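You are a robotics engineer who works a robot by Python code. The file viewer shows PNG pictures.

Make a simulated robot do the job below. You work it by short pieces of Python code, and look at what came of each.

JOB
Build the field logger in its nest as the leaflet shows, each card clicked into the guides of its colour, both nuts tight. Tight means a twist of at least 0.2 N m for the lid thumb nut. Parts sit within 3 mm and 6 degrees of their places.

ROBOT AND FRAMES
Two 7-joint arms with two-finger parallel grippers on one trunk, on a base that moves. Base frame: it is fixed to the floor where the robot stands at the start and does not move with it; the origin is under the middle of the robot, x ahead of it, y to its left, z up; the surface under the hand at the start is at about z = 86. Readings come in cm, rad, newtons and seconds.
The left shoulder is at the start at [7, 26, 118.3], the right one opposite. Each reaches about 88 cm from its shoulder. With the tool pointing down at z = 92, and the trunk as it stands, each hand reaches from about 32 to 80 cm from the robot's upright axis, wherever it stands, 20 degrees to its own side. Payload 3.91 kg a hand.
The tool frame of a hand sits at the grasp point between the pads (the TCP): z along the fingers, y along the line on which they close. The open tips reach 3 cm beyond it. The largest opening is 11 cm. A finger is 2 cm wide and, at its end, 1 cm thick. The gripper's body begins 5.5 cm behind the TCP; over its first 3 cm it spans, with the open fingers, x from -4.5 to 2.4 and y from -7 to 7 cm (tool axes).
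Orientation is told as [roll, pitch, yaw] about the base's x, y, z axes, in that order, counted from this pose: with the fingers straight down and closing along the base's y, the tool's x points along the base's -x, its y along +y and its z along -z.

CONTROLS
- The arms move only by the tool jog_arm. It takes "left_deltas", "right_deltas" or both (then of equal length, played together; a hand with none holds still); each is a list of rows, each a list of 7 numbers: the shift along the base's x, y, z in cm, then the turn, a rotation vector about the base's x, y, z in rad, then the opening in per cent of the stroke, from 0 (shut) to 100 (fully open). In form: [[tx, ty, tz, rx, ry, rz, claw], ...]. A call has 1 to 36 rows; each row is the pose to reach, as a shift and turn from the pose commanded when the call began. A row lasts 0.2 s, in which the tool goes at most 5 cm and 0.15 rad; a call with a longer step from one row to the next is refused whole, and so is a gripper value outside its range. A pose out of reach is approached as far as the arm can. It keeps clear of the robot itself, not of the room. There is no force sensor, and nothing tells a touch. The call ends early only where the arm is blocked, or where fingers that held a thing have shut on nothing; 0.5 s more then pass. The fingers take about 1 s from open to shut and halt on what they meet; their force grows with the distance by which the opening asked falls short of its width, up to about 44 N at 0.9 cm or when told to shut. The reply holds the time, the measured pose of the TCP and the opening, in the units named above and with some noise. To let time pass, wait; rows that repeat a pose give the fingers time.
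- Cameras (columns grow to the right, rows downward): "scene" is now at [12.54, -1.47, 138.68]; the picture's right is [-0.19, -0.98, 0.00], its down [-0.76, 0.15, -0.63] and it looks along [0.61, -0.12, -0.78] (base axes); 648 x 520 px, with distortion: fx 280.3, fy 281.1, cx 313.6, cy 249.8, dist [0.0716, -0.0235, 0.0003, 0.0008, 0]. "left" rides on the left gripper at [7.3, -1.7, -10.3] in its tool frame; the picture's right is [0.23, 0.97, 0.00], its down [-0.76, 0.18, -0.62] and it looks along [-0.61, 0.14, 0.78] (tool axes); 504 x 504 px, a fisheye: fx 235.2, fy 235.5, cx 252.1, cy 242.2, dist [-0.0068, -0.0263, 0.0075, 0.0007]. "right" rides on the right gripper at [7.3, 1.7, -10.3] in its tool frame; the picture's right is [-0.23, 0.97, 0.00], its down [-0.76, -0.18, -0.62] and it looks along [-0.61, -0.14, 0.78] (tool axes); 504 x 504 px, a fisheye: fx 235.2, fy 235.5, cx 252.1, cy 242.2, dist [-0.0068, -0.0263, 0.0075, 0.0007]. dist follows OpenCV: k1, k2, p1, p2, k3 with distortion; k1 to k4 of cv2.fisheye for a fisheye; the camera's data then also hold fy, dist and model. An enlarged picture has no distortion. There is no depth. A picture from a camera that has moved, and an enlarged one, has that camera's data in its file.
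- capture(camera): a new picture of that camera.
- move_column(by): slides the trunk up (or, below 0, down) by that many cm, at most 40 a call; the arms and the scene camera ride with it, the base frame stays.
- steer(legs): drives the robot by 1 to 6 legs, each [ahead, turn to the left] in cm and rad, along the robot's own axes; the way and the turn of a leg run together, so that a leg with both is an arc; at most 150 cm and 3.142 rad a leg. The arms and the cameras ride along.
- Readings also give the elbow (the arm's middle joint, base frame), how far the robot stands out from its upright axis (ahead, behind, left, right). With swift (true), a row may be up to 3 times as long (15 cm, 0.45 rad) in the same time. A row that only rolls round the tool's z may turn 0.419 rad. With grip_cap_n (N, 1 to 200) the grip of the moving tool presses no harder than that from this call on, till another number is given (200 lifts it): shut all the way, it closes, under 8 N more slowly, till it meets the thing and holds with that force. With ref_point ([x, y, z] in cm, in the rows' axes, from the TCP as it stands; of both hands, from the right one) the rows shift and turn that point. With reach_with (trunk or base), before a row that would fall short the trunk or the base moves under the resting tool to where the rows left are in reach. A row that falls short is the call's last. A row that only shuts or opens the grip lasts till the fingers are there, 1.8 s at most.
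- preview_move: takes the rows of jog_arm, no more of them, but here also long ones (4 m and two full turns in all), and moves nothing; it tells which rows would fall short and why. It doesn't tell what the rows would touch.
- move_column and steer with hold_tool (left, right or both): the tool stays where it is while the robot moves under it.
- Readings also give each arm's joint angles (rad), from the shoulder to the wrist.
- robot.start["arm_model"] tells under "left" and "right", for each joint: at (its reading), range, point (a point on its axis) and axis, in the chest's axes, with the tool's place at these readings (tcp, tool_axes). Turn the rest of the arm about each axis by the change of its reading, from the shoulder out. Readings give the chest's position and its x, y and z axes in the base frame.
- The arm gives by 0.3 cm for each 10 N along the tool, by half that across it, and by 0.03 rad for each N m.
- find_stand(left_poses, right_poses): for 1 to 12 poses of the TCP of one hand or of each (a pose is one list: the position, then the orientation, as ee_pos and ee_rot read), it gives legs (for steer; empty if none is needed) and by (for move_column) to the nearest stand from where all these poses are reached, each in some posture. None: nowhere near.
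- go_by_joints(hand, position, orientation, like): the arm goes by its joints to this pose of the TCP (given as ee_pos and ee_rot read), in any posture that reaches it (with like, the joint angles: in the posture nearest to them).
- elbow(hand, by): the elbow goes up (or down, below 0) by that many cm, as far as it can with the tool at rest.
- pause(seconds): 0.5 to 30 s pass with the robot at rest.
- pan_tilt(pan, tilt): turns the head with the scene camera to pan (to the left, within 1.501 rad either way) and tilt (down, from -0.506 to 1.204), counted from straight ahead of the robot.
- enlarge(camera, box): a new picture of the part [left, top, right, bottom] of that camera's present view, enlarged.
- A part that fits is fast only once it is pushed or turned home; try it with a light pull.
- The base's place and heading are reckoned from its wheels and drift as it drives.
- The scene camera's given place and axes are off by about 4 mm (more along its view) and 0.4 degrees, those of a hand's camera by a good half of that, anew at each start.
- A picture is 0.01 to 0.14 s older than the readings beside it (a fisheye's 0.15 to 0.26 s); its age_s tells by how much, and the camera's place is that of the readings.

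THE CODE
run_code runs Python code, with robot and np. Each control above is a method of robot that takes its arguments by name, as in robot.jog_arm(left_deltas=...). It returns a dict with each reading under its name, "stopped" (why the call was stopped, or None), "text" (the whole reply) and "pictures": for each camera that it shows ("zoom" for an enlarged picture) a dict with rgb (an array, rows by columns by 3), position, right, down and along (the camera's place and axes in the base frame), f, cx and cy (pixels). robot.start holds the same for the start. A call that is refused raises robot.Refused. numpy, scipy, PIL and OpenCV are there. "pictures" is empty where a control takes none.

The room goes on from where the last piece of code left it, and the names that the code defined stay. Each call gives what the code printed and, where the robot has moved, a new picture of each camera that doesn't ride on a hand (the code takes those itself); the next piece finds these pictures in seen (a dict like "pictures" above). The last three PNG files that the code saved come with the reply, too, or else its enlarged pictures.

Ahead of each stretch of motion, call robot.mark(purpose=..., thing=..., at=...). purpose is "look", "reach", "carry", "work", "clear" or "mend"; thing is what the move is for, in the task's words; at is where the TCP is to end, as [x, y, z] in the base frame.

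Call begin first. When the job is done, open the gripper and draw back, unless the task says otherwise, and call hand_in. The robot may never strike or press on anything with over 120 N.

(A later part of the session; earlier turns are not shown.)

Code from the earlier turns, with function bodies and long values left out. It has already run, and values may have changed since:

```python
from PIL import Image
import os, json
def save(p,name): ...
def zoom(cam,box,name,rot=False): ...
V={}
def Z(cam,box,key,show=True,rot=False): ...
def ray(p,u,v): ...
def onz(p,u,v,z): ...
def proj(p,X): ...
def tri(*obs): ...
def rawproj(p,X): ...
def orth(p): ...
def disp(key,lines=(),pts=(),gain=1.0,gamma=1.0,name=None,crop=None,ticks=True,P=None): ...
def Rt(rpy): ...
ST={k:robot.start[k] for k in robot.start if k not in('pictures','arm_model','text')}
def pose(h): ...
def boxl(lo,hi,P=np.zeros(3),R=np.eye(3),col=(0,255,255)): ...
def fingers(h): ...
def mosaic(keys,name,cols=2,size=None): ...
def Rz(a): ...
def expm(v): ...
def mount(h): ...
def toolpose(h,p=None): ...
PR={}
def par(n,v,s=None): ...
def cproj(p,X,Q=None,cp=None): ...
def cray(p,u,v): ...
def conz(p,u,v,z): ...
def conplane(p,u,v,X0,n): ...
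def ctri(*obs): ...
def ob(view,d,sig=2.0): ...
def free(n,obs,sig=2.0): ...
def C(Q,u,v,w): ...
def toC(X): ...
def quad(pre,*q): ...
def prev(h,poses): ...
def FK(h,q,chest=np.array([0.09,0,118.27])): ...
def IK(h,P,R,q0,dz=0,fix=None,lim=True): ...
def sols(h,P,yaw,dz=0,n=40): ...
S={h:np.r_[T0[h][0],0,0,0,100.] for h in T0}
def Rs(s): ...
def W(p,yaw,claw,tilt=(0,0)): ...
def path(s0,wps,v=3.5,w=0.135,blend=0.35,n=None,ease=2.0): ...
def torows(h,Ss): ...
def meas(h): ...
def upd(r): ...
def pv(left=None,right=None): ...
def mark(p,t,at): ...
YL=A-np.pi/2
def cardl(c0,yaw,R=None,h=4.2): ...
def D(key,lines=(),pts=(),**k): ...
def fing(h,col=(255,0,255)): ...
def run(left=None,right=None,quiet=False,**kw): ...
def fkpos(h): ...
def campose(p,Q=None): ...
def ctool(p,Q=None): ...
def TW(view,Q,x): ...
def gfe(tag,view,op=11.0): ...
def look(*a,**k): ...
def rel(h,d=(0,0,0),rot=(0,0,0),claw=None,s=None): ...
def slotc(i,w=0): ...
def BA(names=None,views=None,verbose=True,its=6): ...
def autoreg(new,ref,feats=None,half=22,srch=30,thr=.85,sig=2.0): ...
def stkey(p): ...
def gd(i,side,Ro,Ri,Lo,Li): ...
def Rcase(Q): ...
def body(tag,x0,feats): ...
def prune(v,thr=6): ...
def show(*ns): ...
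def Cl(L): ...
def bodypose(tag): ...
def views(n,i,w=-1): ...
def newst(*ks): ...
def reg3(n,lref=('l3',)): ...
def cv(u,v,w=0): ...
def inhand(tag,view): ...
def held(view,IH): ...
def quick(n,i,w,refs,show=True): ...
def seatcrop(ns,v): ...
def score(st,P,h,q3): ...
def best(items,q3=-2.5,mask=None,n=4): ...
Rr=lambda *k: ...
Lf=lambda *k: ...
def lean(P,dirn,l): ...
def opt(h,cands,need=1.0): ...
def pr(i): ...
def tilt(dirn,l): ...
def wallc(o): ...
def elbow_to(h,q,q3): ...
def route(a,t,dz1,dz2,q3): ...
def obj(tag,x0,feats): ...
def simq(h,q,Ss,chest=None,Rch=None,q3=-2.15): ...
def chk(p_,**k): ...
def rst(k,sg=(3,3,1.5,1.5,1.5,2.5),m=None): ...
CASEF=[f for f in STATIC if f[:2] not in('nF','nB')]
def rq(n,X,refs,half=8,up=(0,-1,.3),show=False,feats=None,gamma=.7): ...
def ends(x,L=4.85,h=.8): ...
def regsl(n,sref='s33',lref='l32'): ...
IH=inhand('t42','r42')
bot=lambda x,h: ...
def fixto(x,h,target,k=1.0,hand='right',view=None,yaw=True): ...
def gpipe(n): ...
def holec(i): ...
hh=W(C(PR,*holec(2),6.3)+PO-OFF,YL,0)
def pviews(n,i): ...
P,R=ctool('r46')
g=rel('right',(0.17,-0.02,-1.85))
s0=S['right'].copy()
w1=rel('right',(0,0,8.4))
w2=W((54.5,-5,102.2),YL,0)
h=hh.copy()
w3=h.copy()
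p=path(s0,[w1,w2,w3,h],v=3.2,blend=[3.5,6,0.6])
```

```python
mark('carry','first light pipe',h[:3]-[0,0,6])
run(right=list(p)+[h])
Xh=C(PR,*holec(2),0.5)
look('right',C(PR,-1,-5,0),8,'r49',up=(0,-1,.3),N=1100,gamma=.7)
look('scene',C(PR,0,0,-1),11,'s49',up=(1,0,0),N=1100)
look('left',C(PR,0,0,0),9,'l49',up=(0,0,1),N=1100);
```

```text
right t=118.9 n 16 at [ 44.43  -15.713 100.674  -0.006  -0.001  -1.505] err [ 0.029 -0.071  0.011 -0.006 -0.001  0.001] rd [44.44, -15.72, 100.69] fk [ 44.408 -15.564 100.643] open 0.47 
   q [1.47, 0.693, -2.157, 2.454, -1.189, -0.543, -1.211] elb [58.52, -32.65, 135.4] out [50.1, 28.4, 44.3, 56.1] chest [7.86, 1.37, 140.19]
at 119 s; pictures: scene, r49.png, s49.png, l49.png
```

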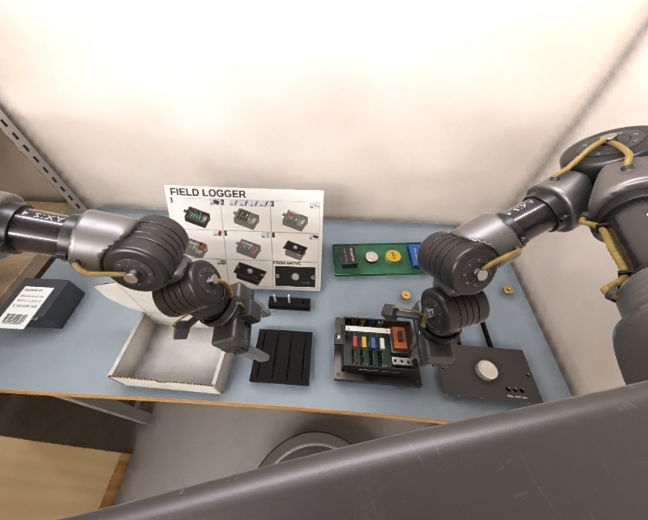

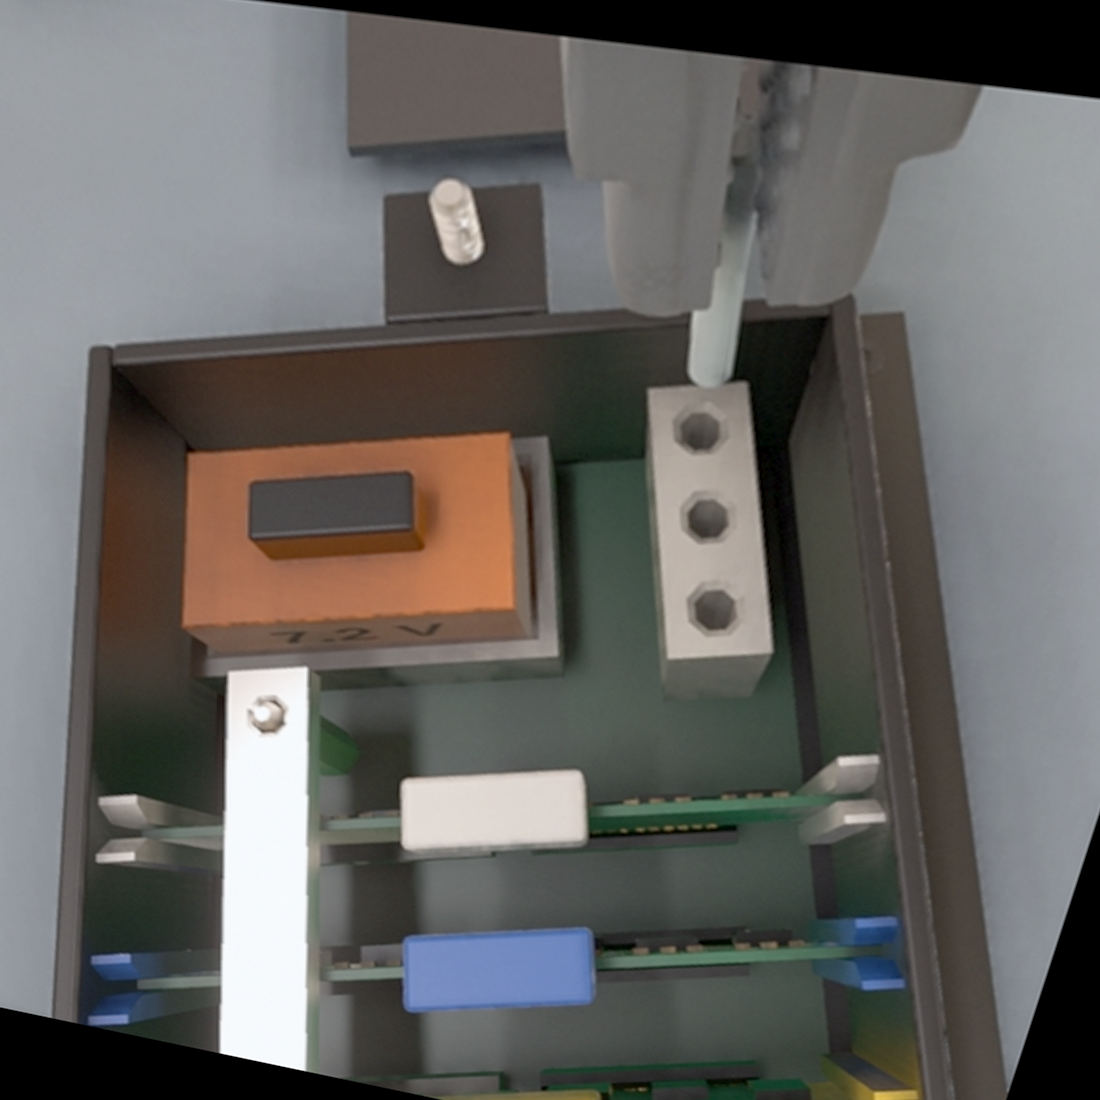

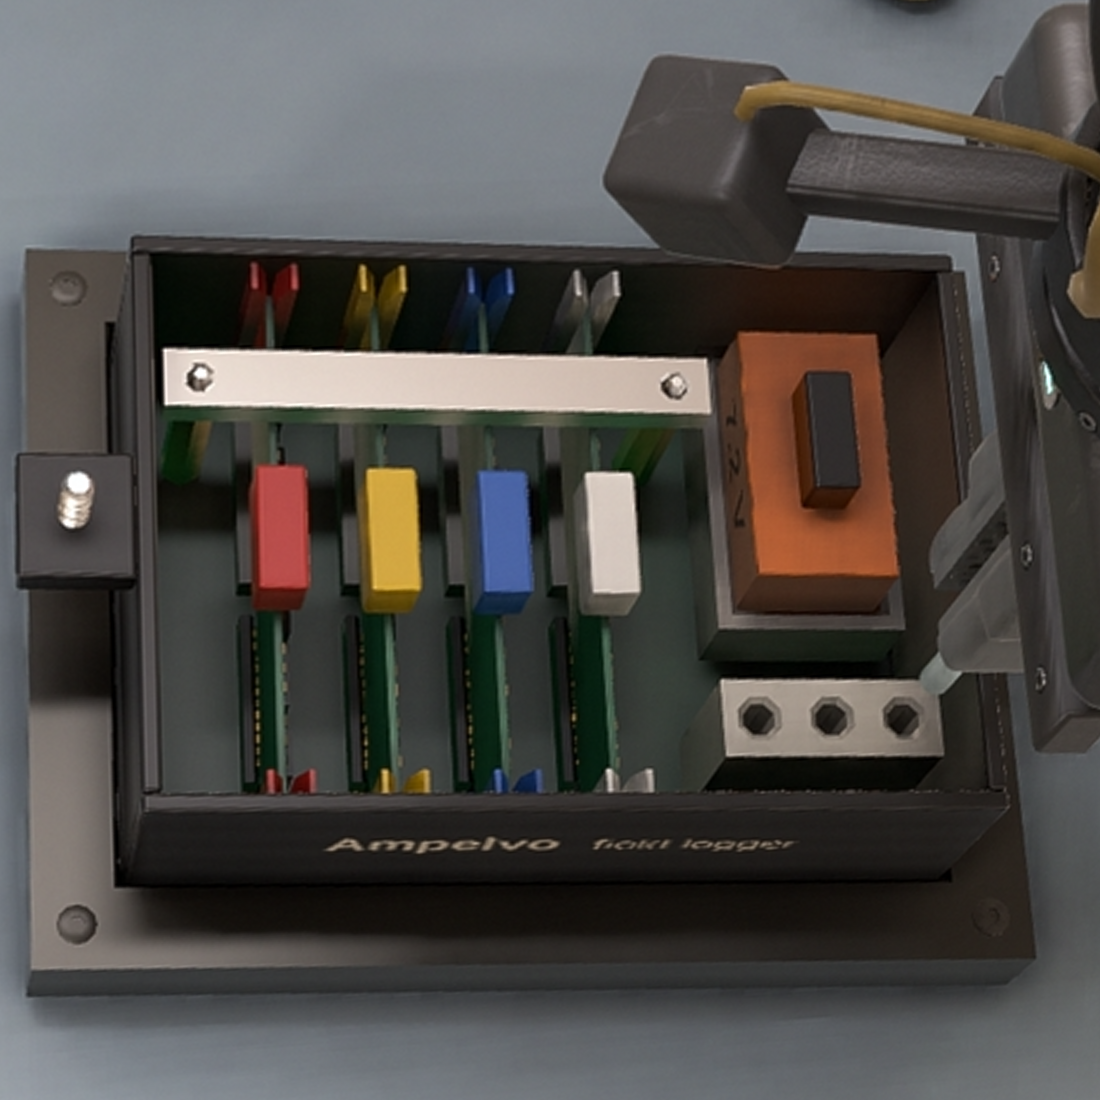

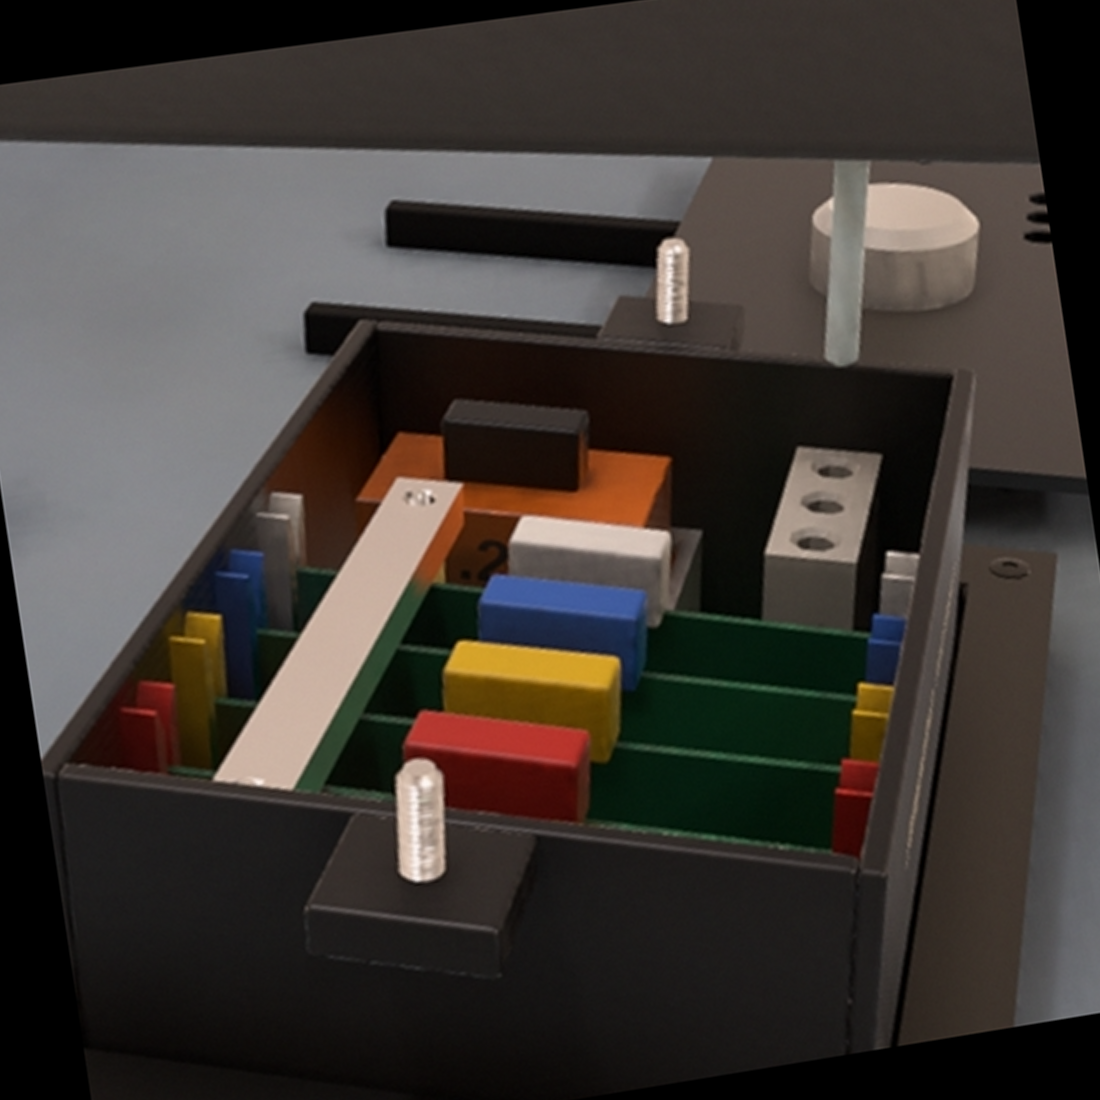

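```python
vs=regsl(49,'s41','l32')
rst('r49',m=[.03,.1,.1,0,0,0])
for ref in ['r42','r43','r45']:autoreg('r49',ref,feats=CASEF,half=18,thr=.8)
prune('r49',9)
ob('r49',{'h2':(700,429),'h1':(707.5,517),'h0':(715,608)})
BA(['st'],vs+['r49'],its=15)
def crop(key,box,s,name=None,gamma=1):
    a=V[key]['rgb'];a=(255*(a/255.)**gamma).astype(np.uint8)
    im=Image.fromarray(a).crop(box).resize(((box[2]-box[0])*s,(box[3]-box[1])*s),Image.BICUBIC);im.save((name or key)+'.png')
X,e=ctri((V['r49'],710,367),(V['s49'],932,683),(V['l49'],842,358));print(toC(X),e,holec(2))
P,R=ctool('r49');print(toC(P),R.T@(X-P),P-S['right'][:3])
def circ(X,r,R=np.eye(3),n=24):return [X+R@[r*np.cos(t),r*np.sin(t),0] for t in np.linspace(0,2*np.pi,n+1)]
```

```text
auto s49 15 / 19
auto l49 12 / 13
auto r49 19 / 29
auto r49 16 / 25
auto r49 11 / 17
s49 15 rms 1.3 []; l49 12 rms 2.2 []; r49 19 rms 3.5 [('cBR', [4.2, -1.5]), ('pbBR', [-6.4, -1.2]), ('go2FR', [5.1, -1.0]), ('go2FL', [5.9, -0.2]), ('piBL', [6.5, -1.8])]; 
[-3.609 -7.025  0.69 ] [0.074 0.062 0.017] [-3.589 -7.   ]
[-3.606 -6.844  8.024] [-0.148  0.004  7.335] [0.046 0.175 0.104]
at 119 s; pictures: none, as the robot has not moved
```

```python
def pipeviews(n,i,w=0):
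    Xc=C(PR,*holec(i),w)
    look('right',Xc,4,'r%d'%n,up=(0,-1,.3),N=800,gamma=.7,show=False)
    look('scene',Xc,4,'s%d'%n,up=(1,0,0),N=800,gamma=.7,show=False)
    look('left',Xc,4,'l%d'%n,up=(0,0,1),N=800,gamma=.7,show=False)
pipeviews(50,2)
for c in 'rsl':
    k=c+'50';rst(k,m=PR['st_'+c+'49'])
    D(k,[circ(C(PR,*holec(i),-1.55),.47) for i in range(3)]+[circ(X,.3)])
mosaic(['r50','s50','l50'],'m50',cols=3)
```

```text
at 119 s; pictures: none, as the robot has not moved
```

```python
print(os.getcwd(),sorted(os.listdir('.'),key=os.path.getmtime)[-5:]);print(Image.open('m50.png').size)
```

```text
/workdir/runs/start0 ['pics', 'm50.png', '.new', '.mark', '.link']
(2400, 800)
at 119 s; pictures: none, as the robot has not moved
```

View /workdir/runs/start0/m50.png

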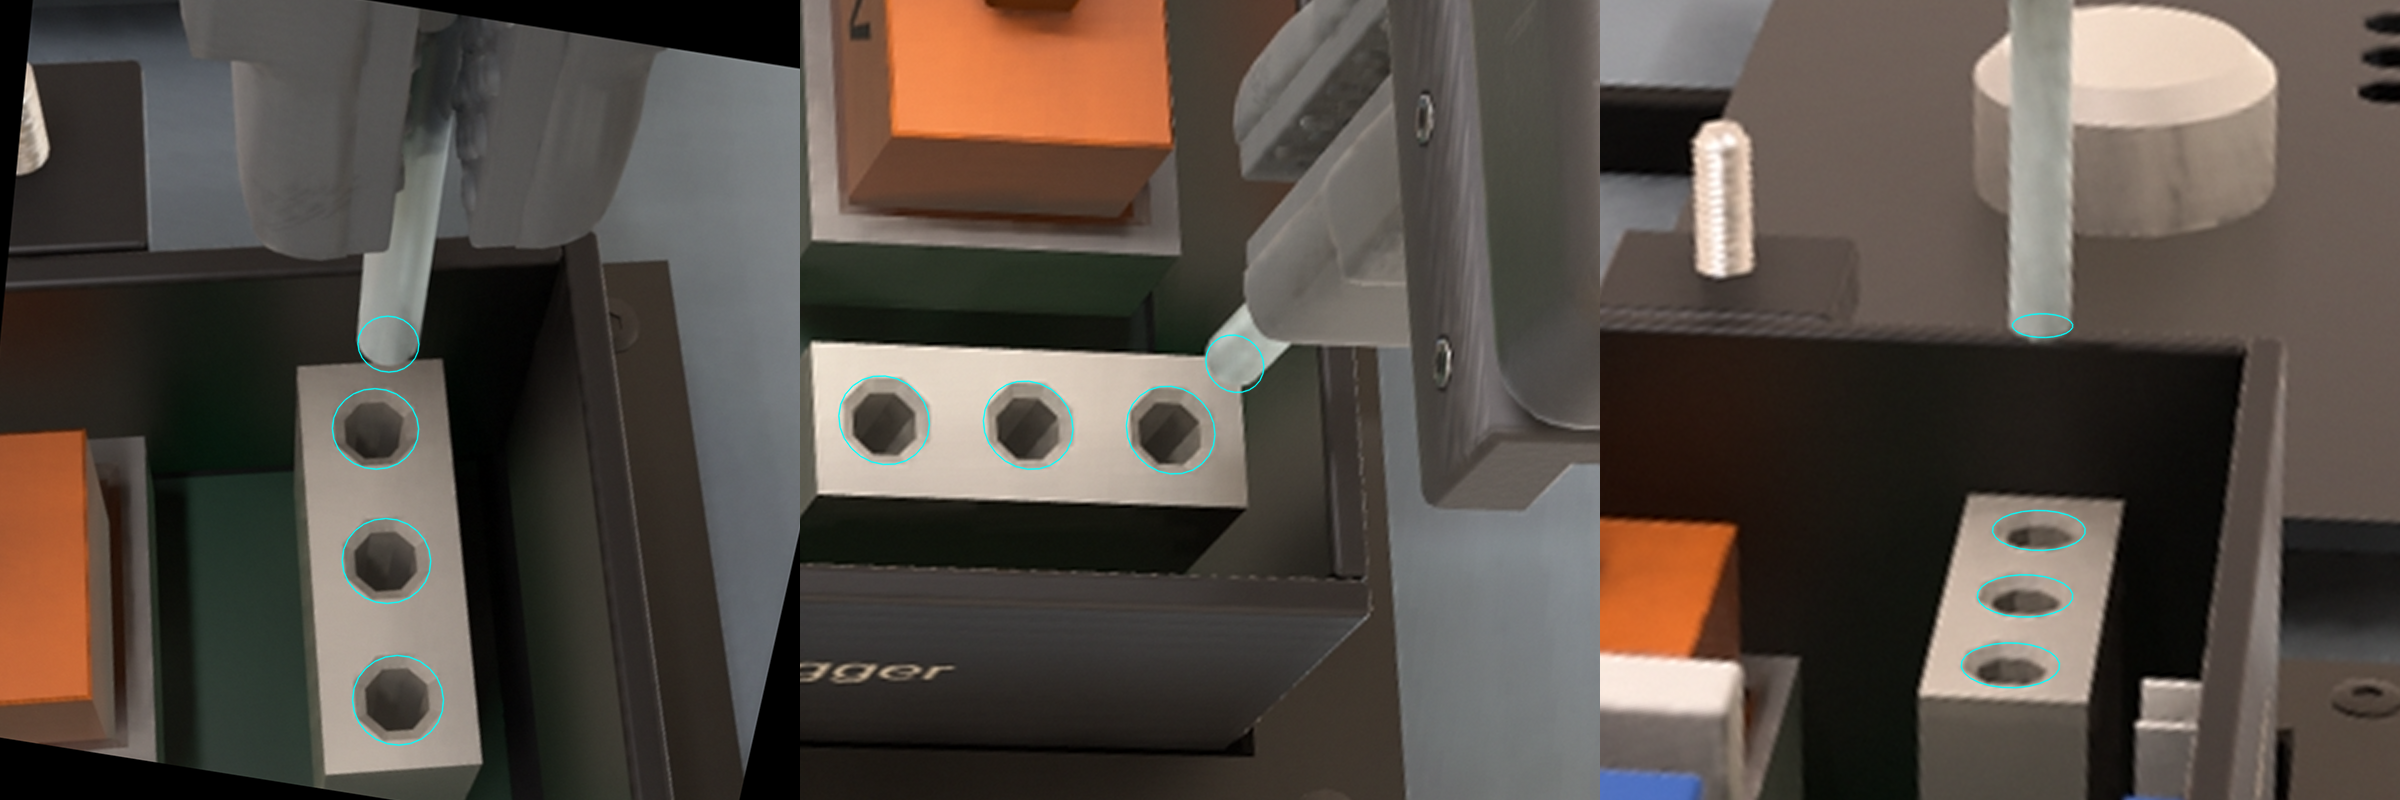

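```python
P,R=ctool('r50')
look('right',P+R@[-.3,0,3],3,'r51',up=(0,-1,.3),N=900,gamma=.6,show=False);rst('r51',m=PR['st_r49'])
P,R=ctool('r51')
D('r51',[circ(P+R@[-.37,0,1.7],.3,R),(circ(P+R@[-.148,0,1.7],.3,R),(255,0,255)),circ(P+R@[-.148,0,7.335],.3,R)],gamma=.6)
Image.open('r51.png').save('a.png');D('r51',gamma=.5)
```

```text
at 119 s; pictures: a.png, r51.png
```

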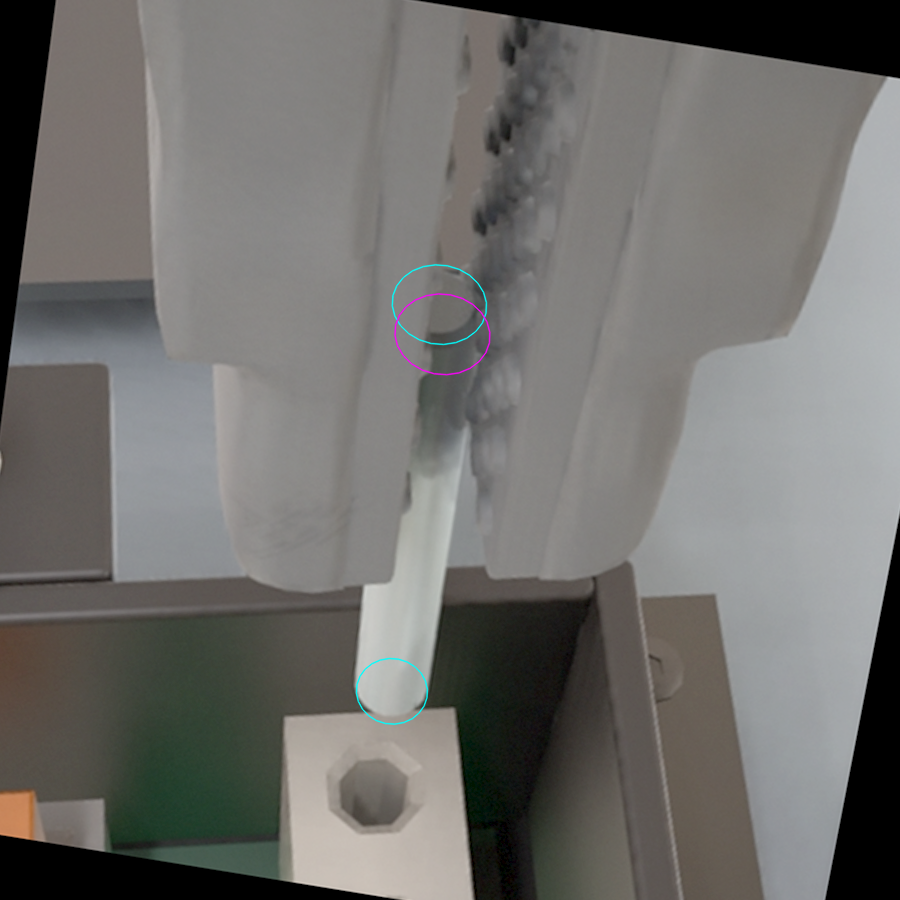

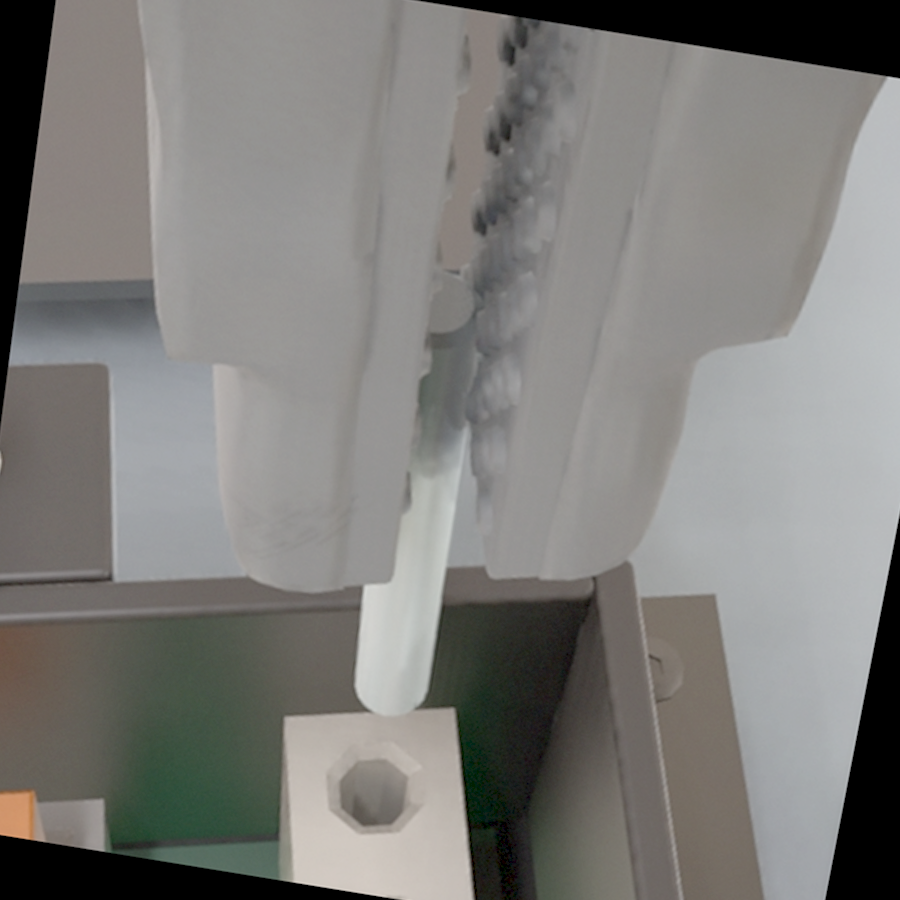

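```python
g=rel('right',cv(0.02,0.2,-1.95),(-0.024,-0.0015,0))
p=path(S['right'],[g],v=1.2,ease=1)
run(right=list(p)+[g])
def pipeshow(n,i,w=-.5,ref='49'):
    pipeviews(n,i,w)
    for c in 'rsl':
        k=c+str(n);rst(k,m=PR['st_'+c+ref])
        if c=='r':
            autoreg(k,'r49',feats=CASEF,half=22,thr=.8);prune(k,9)
        else:
            autoreg(k,c+'49',feats=CASEF,half=30,thr=.8);prune(k,9)
    BA(['st'],[c+str(n) for c in 'rsl'],its=15)
    for c in 'rsl':D(c+str(n),[circ(C(PR,*holec(j),-1.55),.47) for j in range(3)])
    P,R=ctool('r%d'%n);print('tool',toC(P),'true-cmd',P-S['right'][:3])
pipeshow(52,2)
P,R=ctool('r52');print('tip',toC(P+R@[-.18,0,7.335]),'top',toC(P+R@[-.37,0,1.7]))
```

```text
right t=119.8 n 4 at [ 44.387 -15.484  98.887  -0.023  -0.003  -1.505] err [-0.022 -0.043  0.175  0.001 -0.002  0.002] rd [44.39, -15.46, 98.83] fk [ 44.319 -15.441  98.873] open 0.47 
   q [1.424, 0.665, -2.161, 2.402, -1.187, -0.564, -1.223] elb [58.8, -31.6, 134.0] out [50.1, 28.4, 44.2, 55.3] chest [7.77, 1.21, 140.17]
auto r52 4 / 6
auto s52 4 / 6
auto l52 9 / 9
r52 3 rms 2.9 []; s52 4 rms 1.3 []; l52 9 rms 3.9 [('cFR', [-5.1, -0.8]), ('h0', [5.0, 0.3]), ('pbFL', [-4.3, 5.2])]; 
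tool [-3.589 -6.554  6.316] true-cmd [0.037 0.265 0.346]
tip [-3.585 -6.893 -1.013] top [-3.586 -6.961  4.625]
at 120 s; pictures: scene, r52.png, s52.png, l52.png
```

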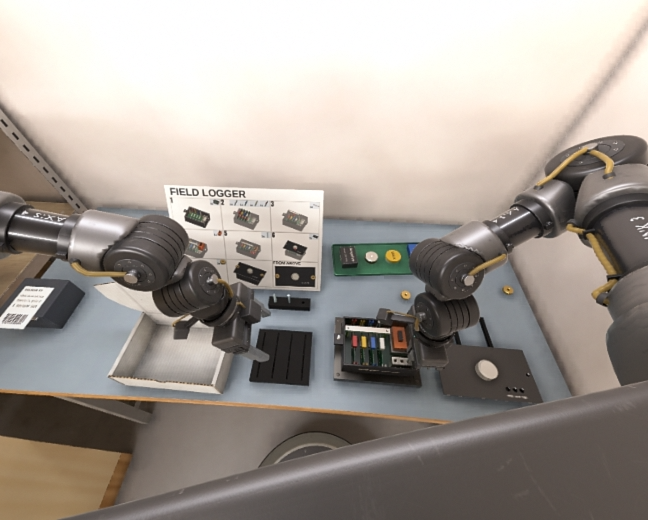

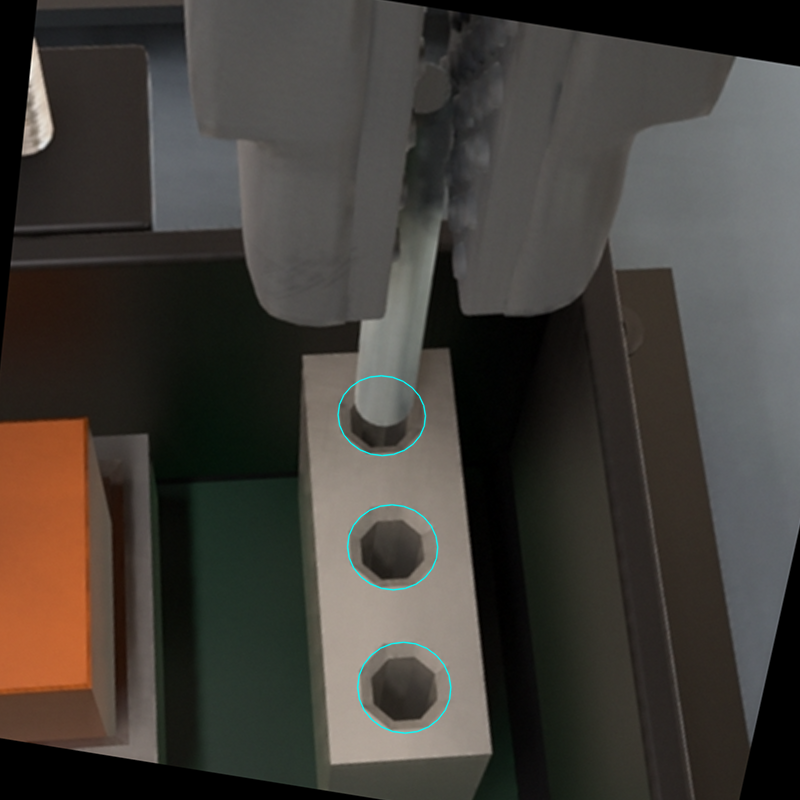

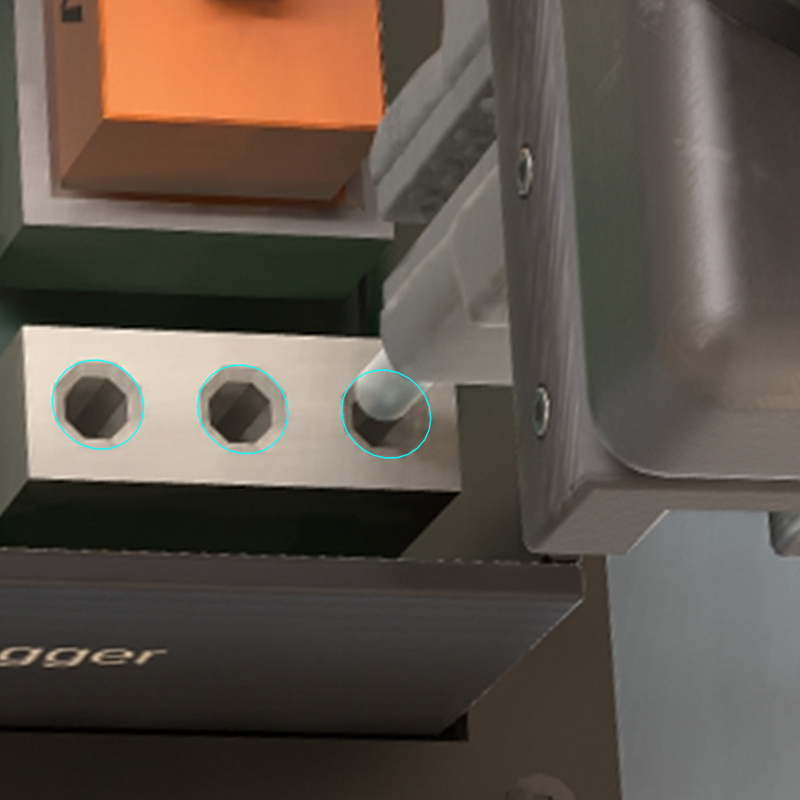

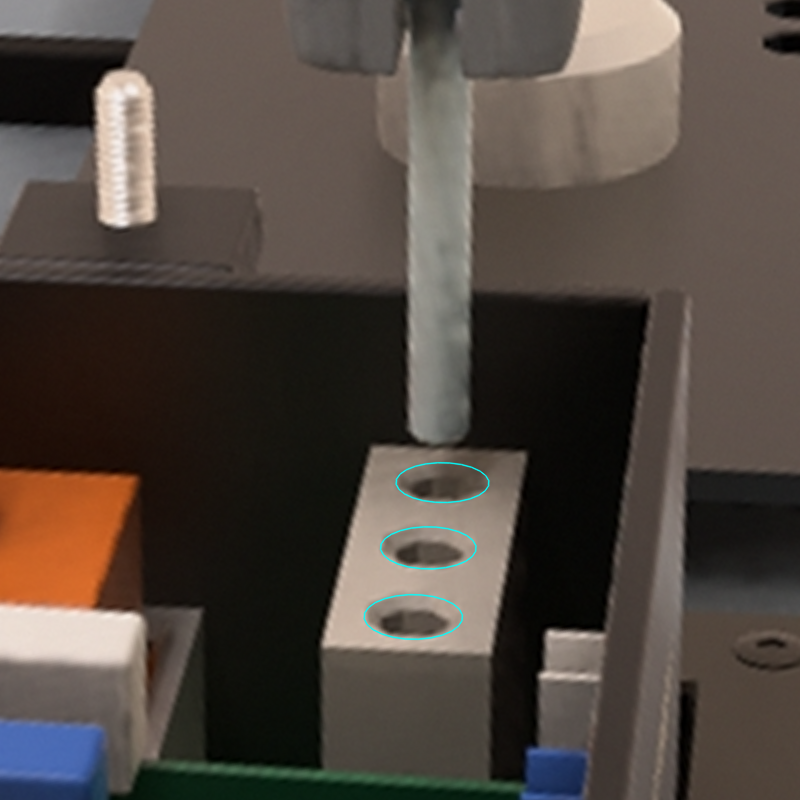

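```python
X,e=ctri((V['r52'],383,402),(V['s52'],385,394),(V['l52'],439,430));print(toC(X),e,holec(2), R.T@(X-P))
```

```text
[-3.574 -6.832 -0.902] [0.024 0.03  0.007] [-3.589 -7.   ] [-0.122  0.011  7.222]
at 120 s; pictures: none, as the robot has not moved
```

```python
g1=rel('right',cv(-0.01,-0.15,-0.3));g2=rel('right',cv(-0.01,-0.14,-1.3));g3=rel('right',cv(-0.01,-0.09,-3.7))
rows=[g1,g1]+list(path(g1,[g2],v=.5,ease=1e-6))+list(path(g2,[g3],v=.8,ease=1e-6))+[g3]
run(right=rows)
pipeshow(53,2)
P,R=ctool('r53');print('tip',toC(P+R@[-.18,0,7.335]),'top',toC(P+R@[-.37,0,1.7]))
```

```text
right t=122.1 n 10 at [ 44.43  -15.596  94.962  -0.022  -0.003  -1.505] err [ 0.026 -0.064 -0.051  0.002 -0.001  0.002] rd [44.34, -15.62, 95.0] fk [ 44.339 -15.583  95.012] open 0.47 
   q [1.316, 0.684, -2.154, 2.292, -1.122, -0.625, -1.36] elb [57.58, -32.64, 130.81] out [50.1, 28.4, 44.2, 55.8] chest [7.78, 1.22, 140.17]
auto r53 2 / 6
auto s53 2 / 6
auto l53 6 / 9
r53 2 rms 2.6 []; s53 2 rms 1.1 []; l53 6 rms 4.4 [('cFR', [-5.1, -1.1]), ('h0', [5.1, -0.3]), ('pbFL', [-4.2, 4.6])]; 
tool [-3.627 -6.731  2.311] true-cmd [0.014 0.176 0.041]
tip [-3.63  -7.061 -5.019] top [-3.628 -7.136  0.618]
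at 122 s; pictures: scene, r53.png, s53.png, l53.png
```

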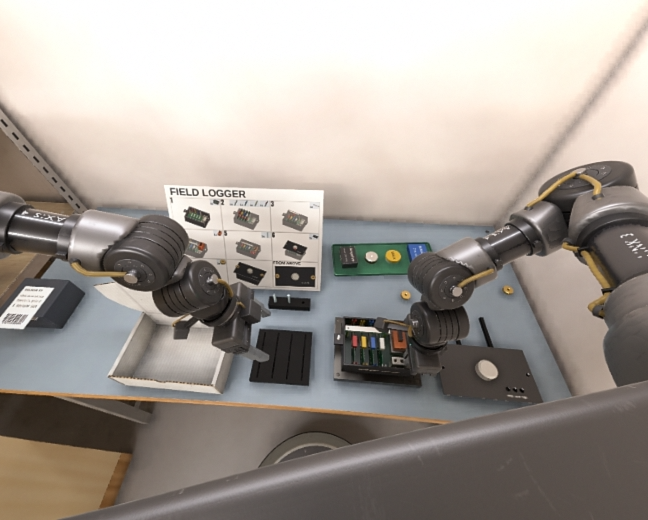

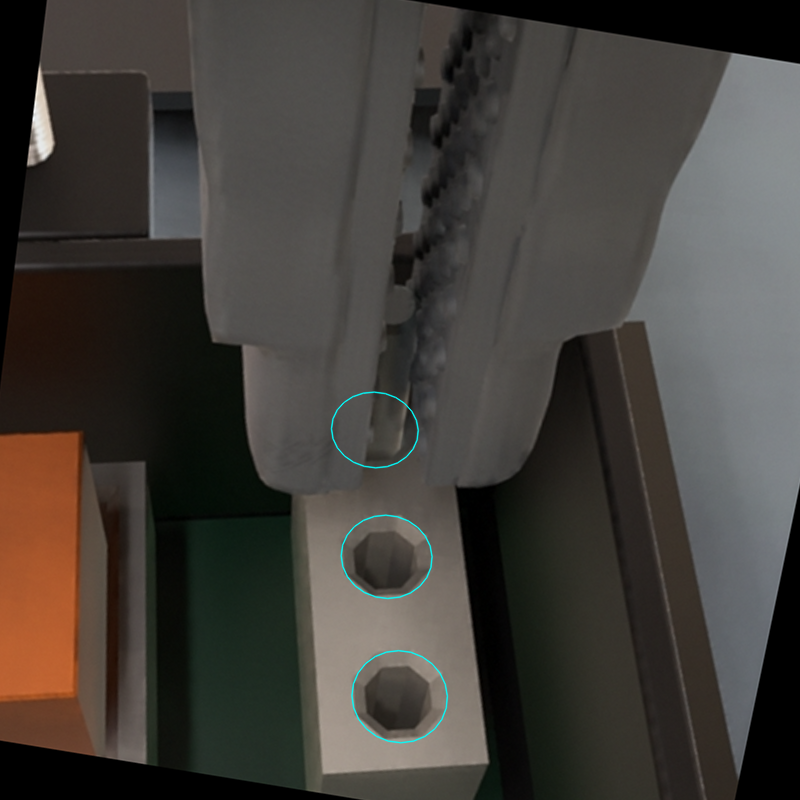

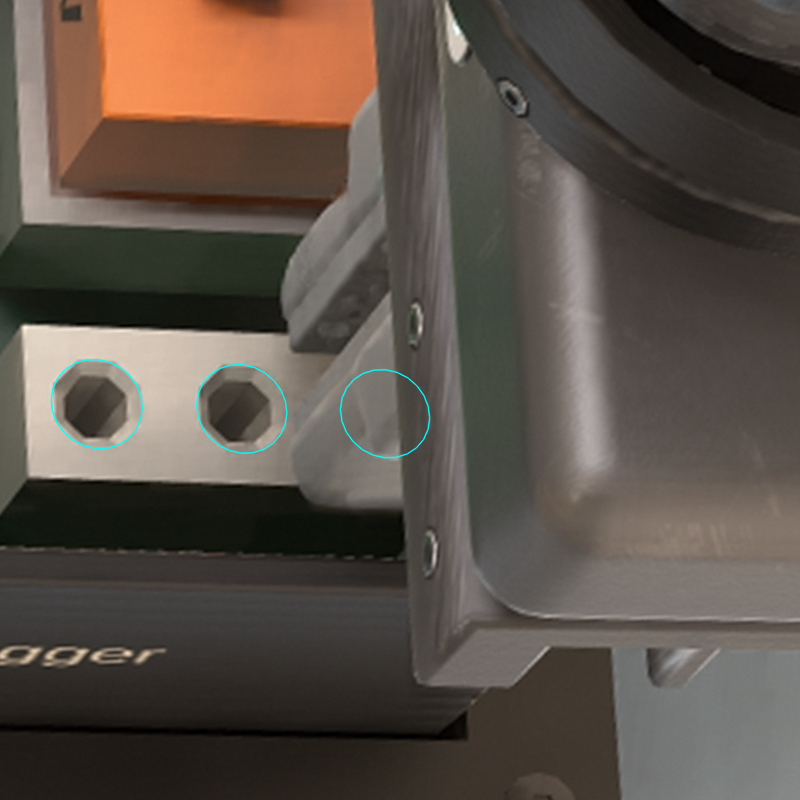

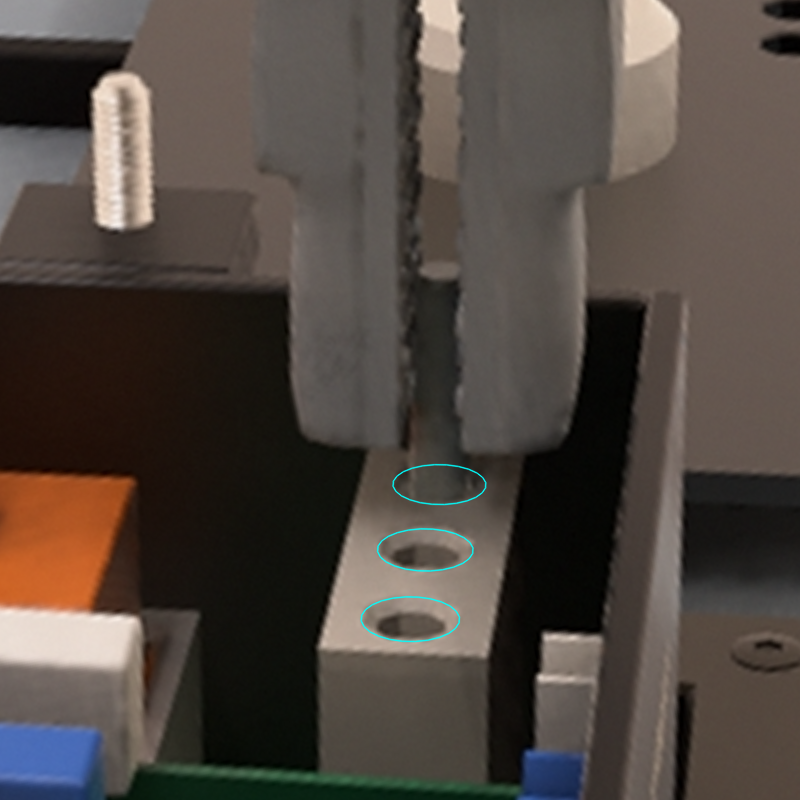

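```python
def topw(key,uv,i):
    return toC(conplane(V[key],*uv,C(PR,*holec(i),0),cv(0,1,0)))
print(topw('l53',(438,270),2))
g1=rel('right',cv(0.0,0.05,-0.35));g2=rel('right',cv(0.0,0.06,-0.7))
mark('work','first light pipe',g2[:3])
run(right=[g1,g2,g2])
pipeshow(54,2)
P,R=ctool('r54');print('tip',toC(P+R@[-.18,0,7.335]),'top',toC(P+R@[-.37,0,1.7]))
```

```text
[-3.562 -7.     0.791]
right t=122.8 n 3 at [ 44.405 -15.483  94.731  -0.026  -0.009  -1.504] err [ 0.005 -0.011  0.418 -0.002 -0.008  0.002] rd [44.28, -15.55, 94.7] fk [ 44.248 -15.647  94.815] open 0.47 
   q [1.307, 0.681, -2.154, 2.281, -1.121, -0.628, -1.367] elb [57.82, -32.82, 130.38] out [49.9, 28.4, 44.3, 55.7] chest [7.65, 1.22, 140.29]
auto r54 2 / 6
auto s54 2 / 6
auto l54 6 / 9
r54 2 rms 3.1 []; s54 2 rms 1.1 []; l54 6 rms 4.4 [('cFR', [-4.8, -0.6]), ('h0', [4.9, -0.6]), ('pbFL', [-4.4, 4.7])]; 
tool [-3.613 -6.665  2.064] true-cmd [0.028 0.183 0.494]
tip [-3.568 -7.024 -5.264] top [-3.602 -7.077  0.374]
at 123 s; pictures: scene, r54.png, s54.png, l54.png
```

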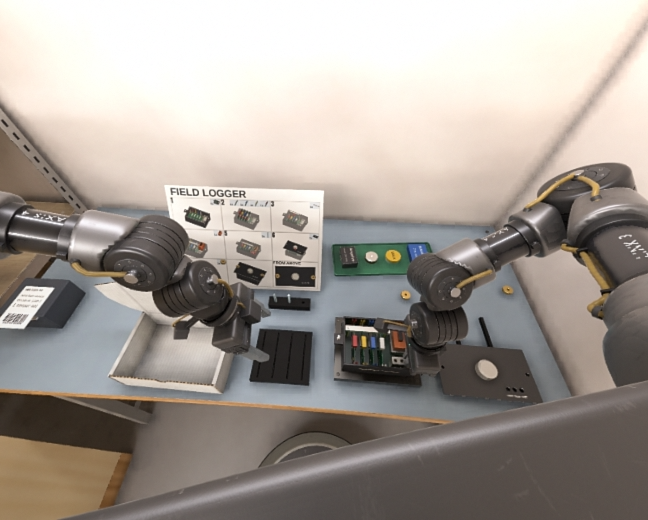

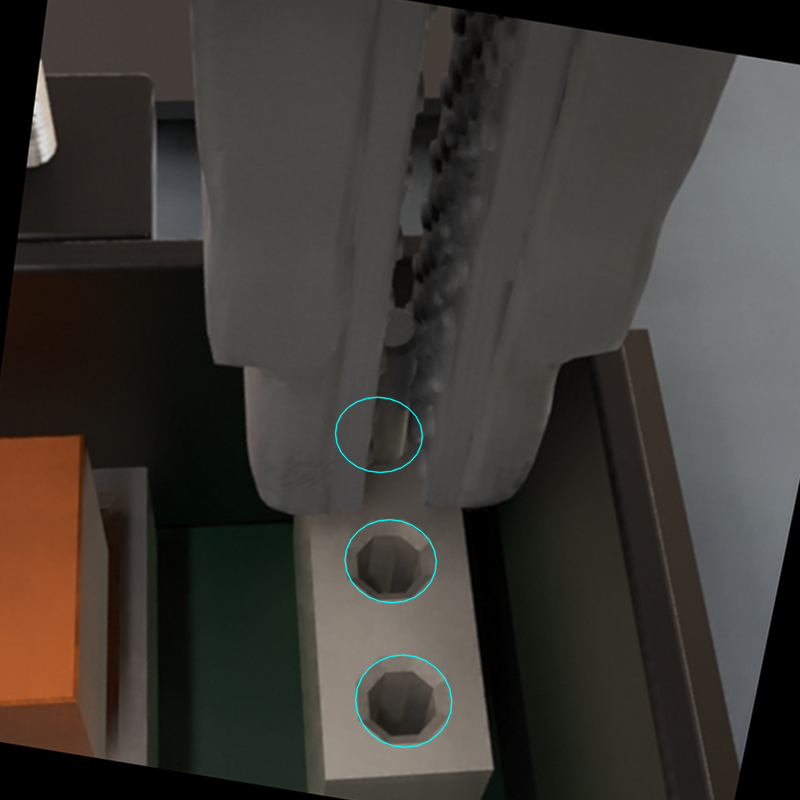

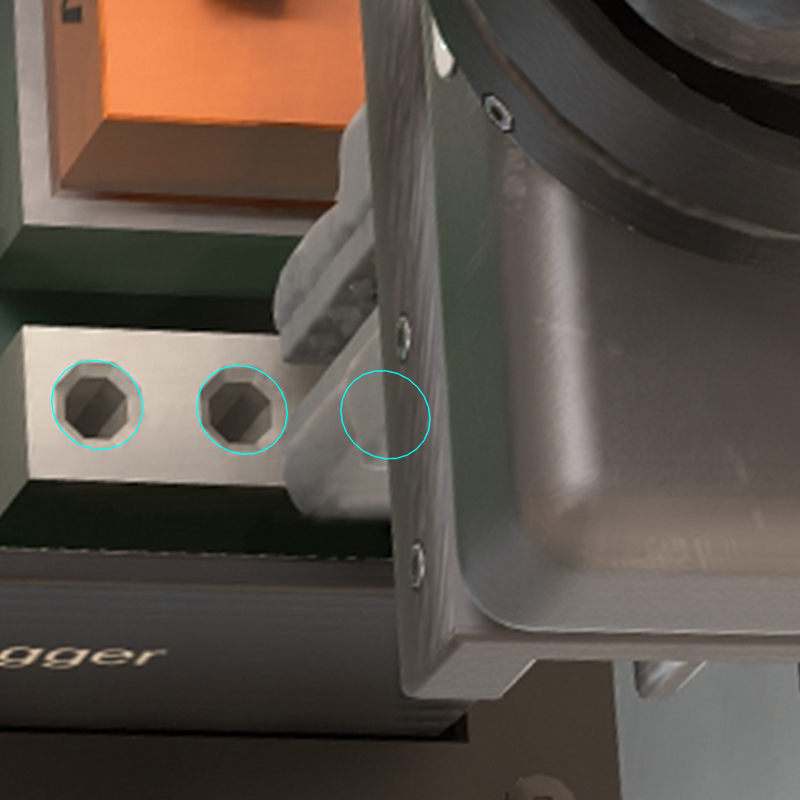

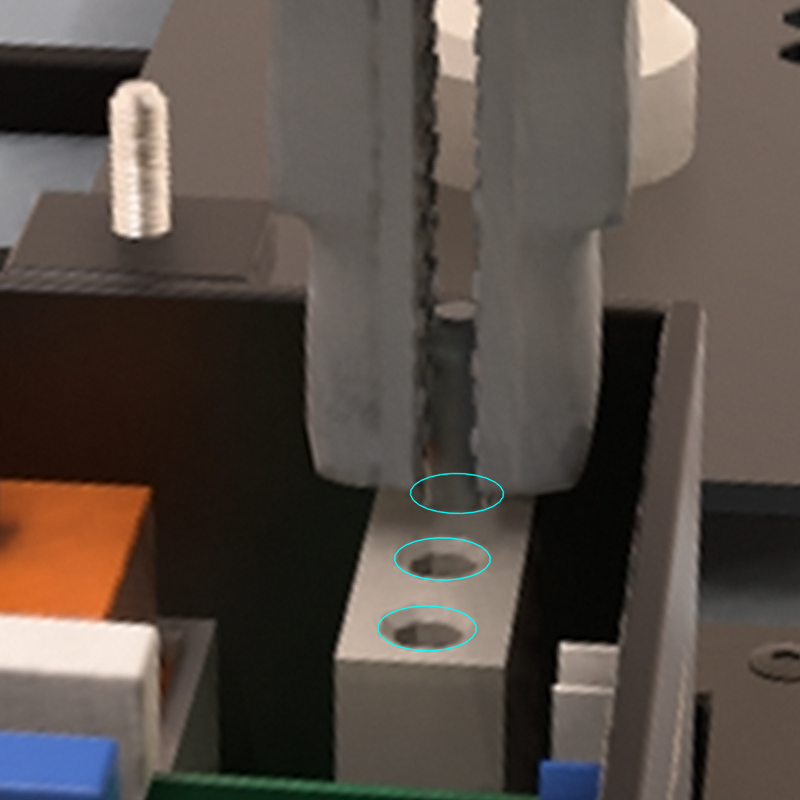

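```python
print(topw('l54',(455,311),2))
zoom('scene',[165,180,325,295],'a.png');zoom('scene',[222,230,282,268],'b.png');zoom('scene',[222,256,322,294],'c.png');
```

```text
[-3.559 -7.     0.443]
at 123 s; pictures: a.png, b.png, c.png
```

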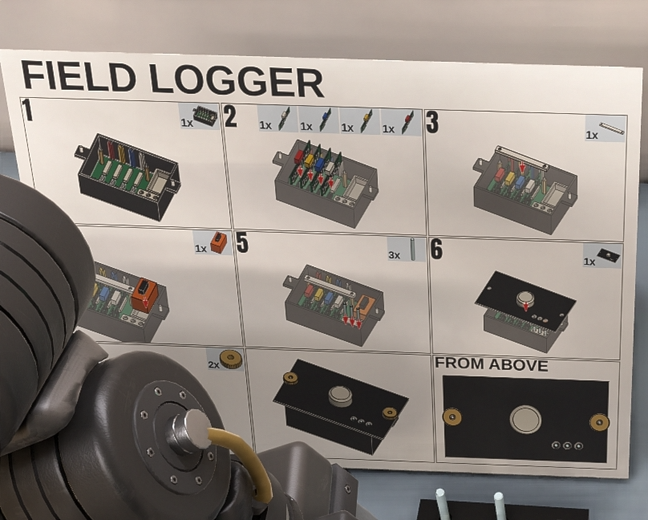

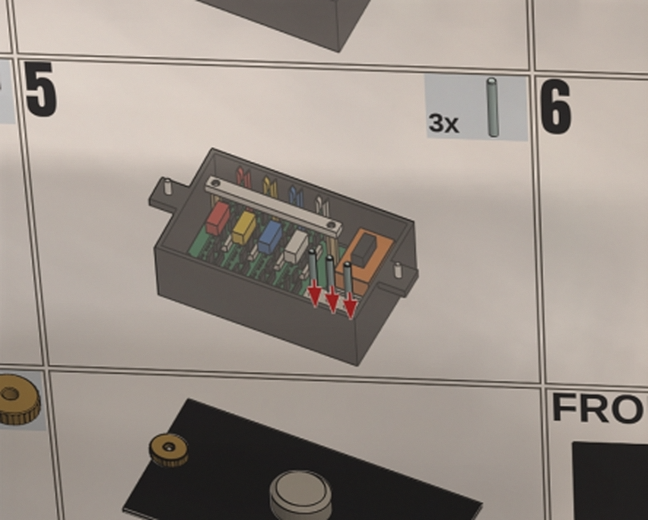

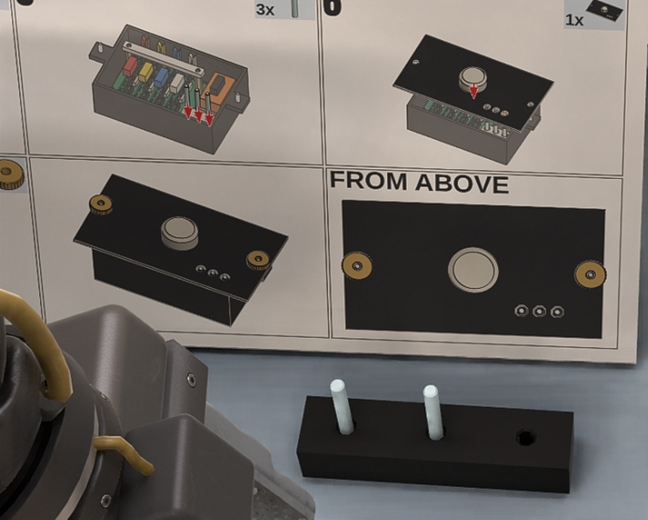

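```python
g2=rel('right',cv(0.0,0.0,-0.33))
run(right=[g2,g2])
pipeshow(55,2)
P,R=ctool('r55');print('tip',toC(P+R@[-.18,0,7.335]),'top',toC(P+R@[-.37,0,1.7]))
```

```text
right t=123.3 n 2 at [ 44.43  -15.476  94.512  -0.024  -0.006  -1.505] err [ 0.03  -0.004  0.529  0.    -0.005  0.002] rd [44.32, -15.44, 94.58] fk [ 44.273 -15.545  94.656] open 0.49 
   q [1.302, 0.681, -2.152, 2.276, -1.117, -0.632, -1.374] elb [57.36, -32.6, 130.48] out [49.9, 28.4, 44.3, 55.6] chest [7.63, 1.24, 140.28]
auto r55 2 / 6
auto s55 2 / 6
auto l55 6 / 9
r55 2 rms 2.4 []; s55 2 rms 1.4 []; l55 6 rms 4.5 [('cFR', [-4.9, -1.5]), ('h0', [5.1, -0.3]), ('pbFL', [-4.5, 4.8])]; 
tool [-3.65  -6.691  1.912] true-cmd [-0.007  0.155  0.672]
tip [-3.628 -7.037 -5.417] top [-3.644 -7.099  0.221]
at 123 s; pictures: scene, r55.png, s55.png, l55.png
```

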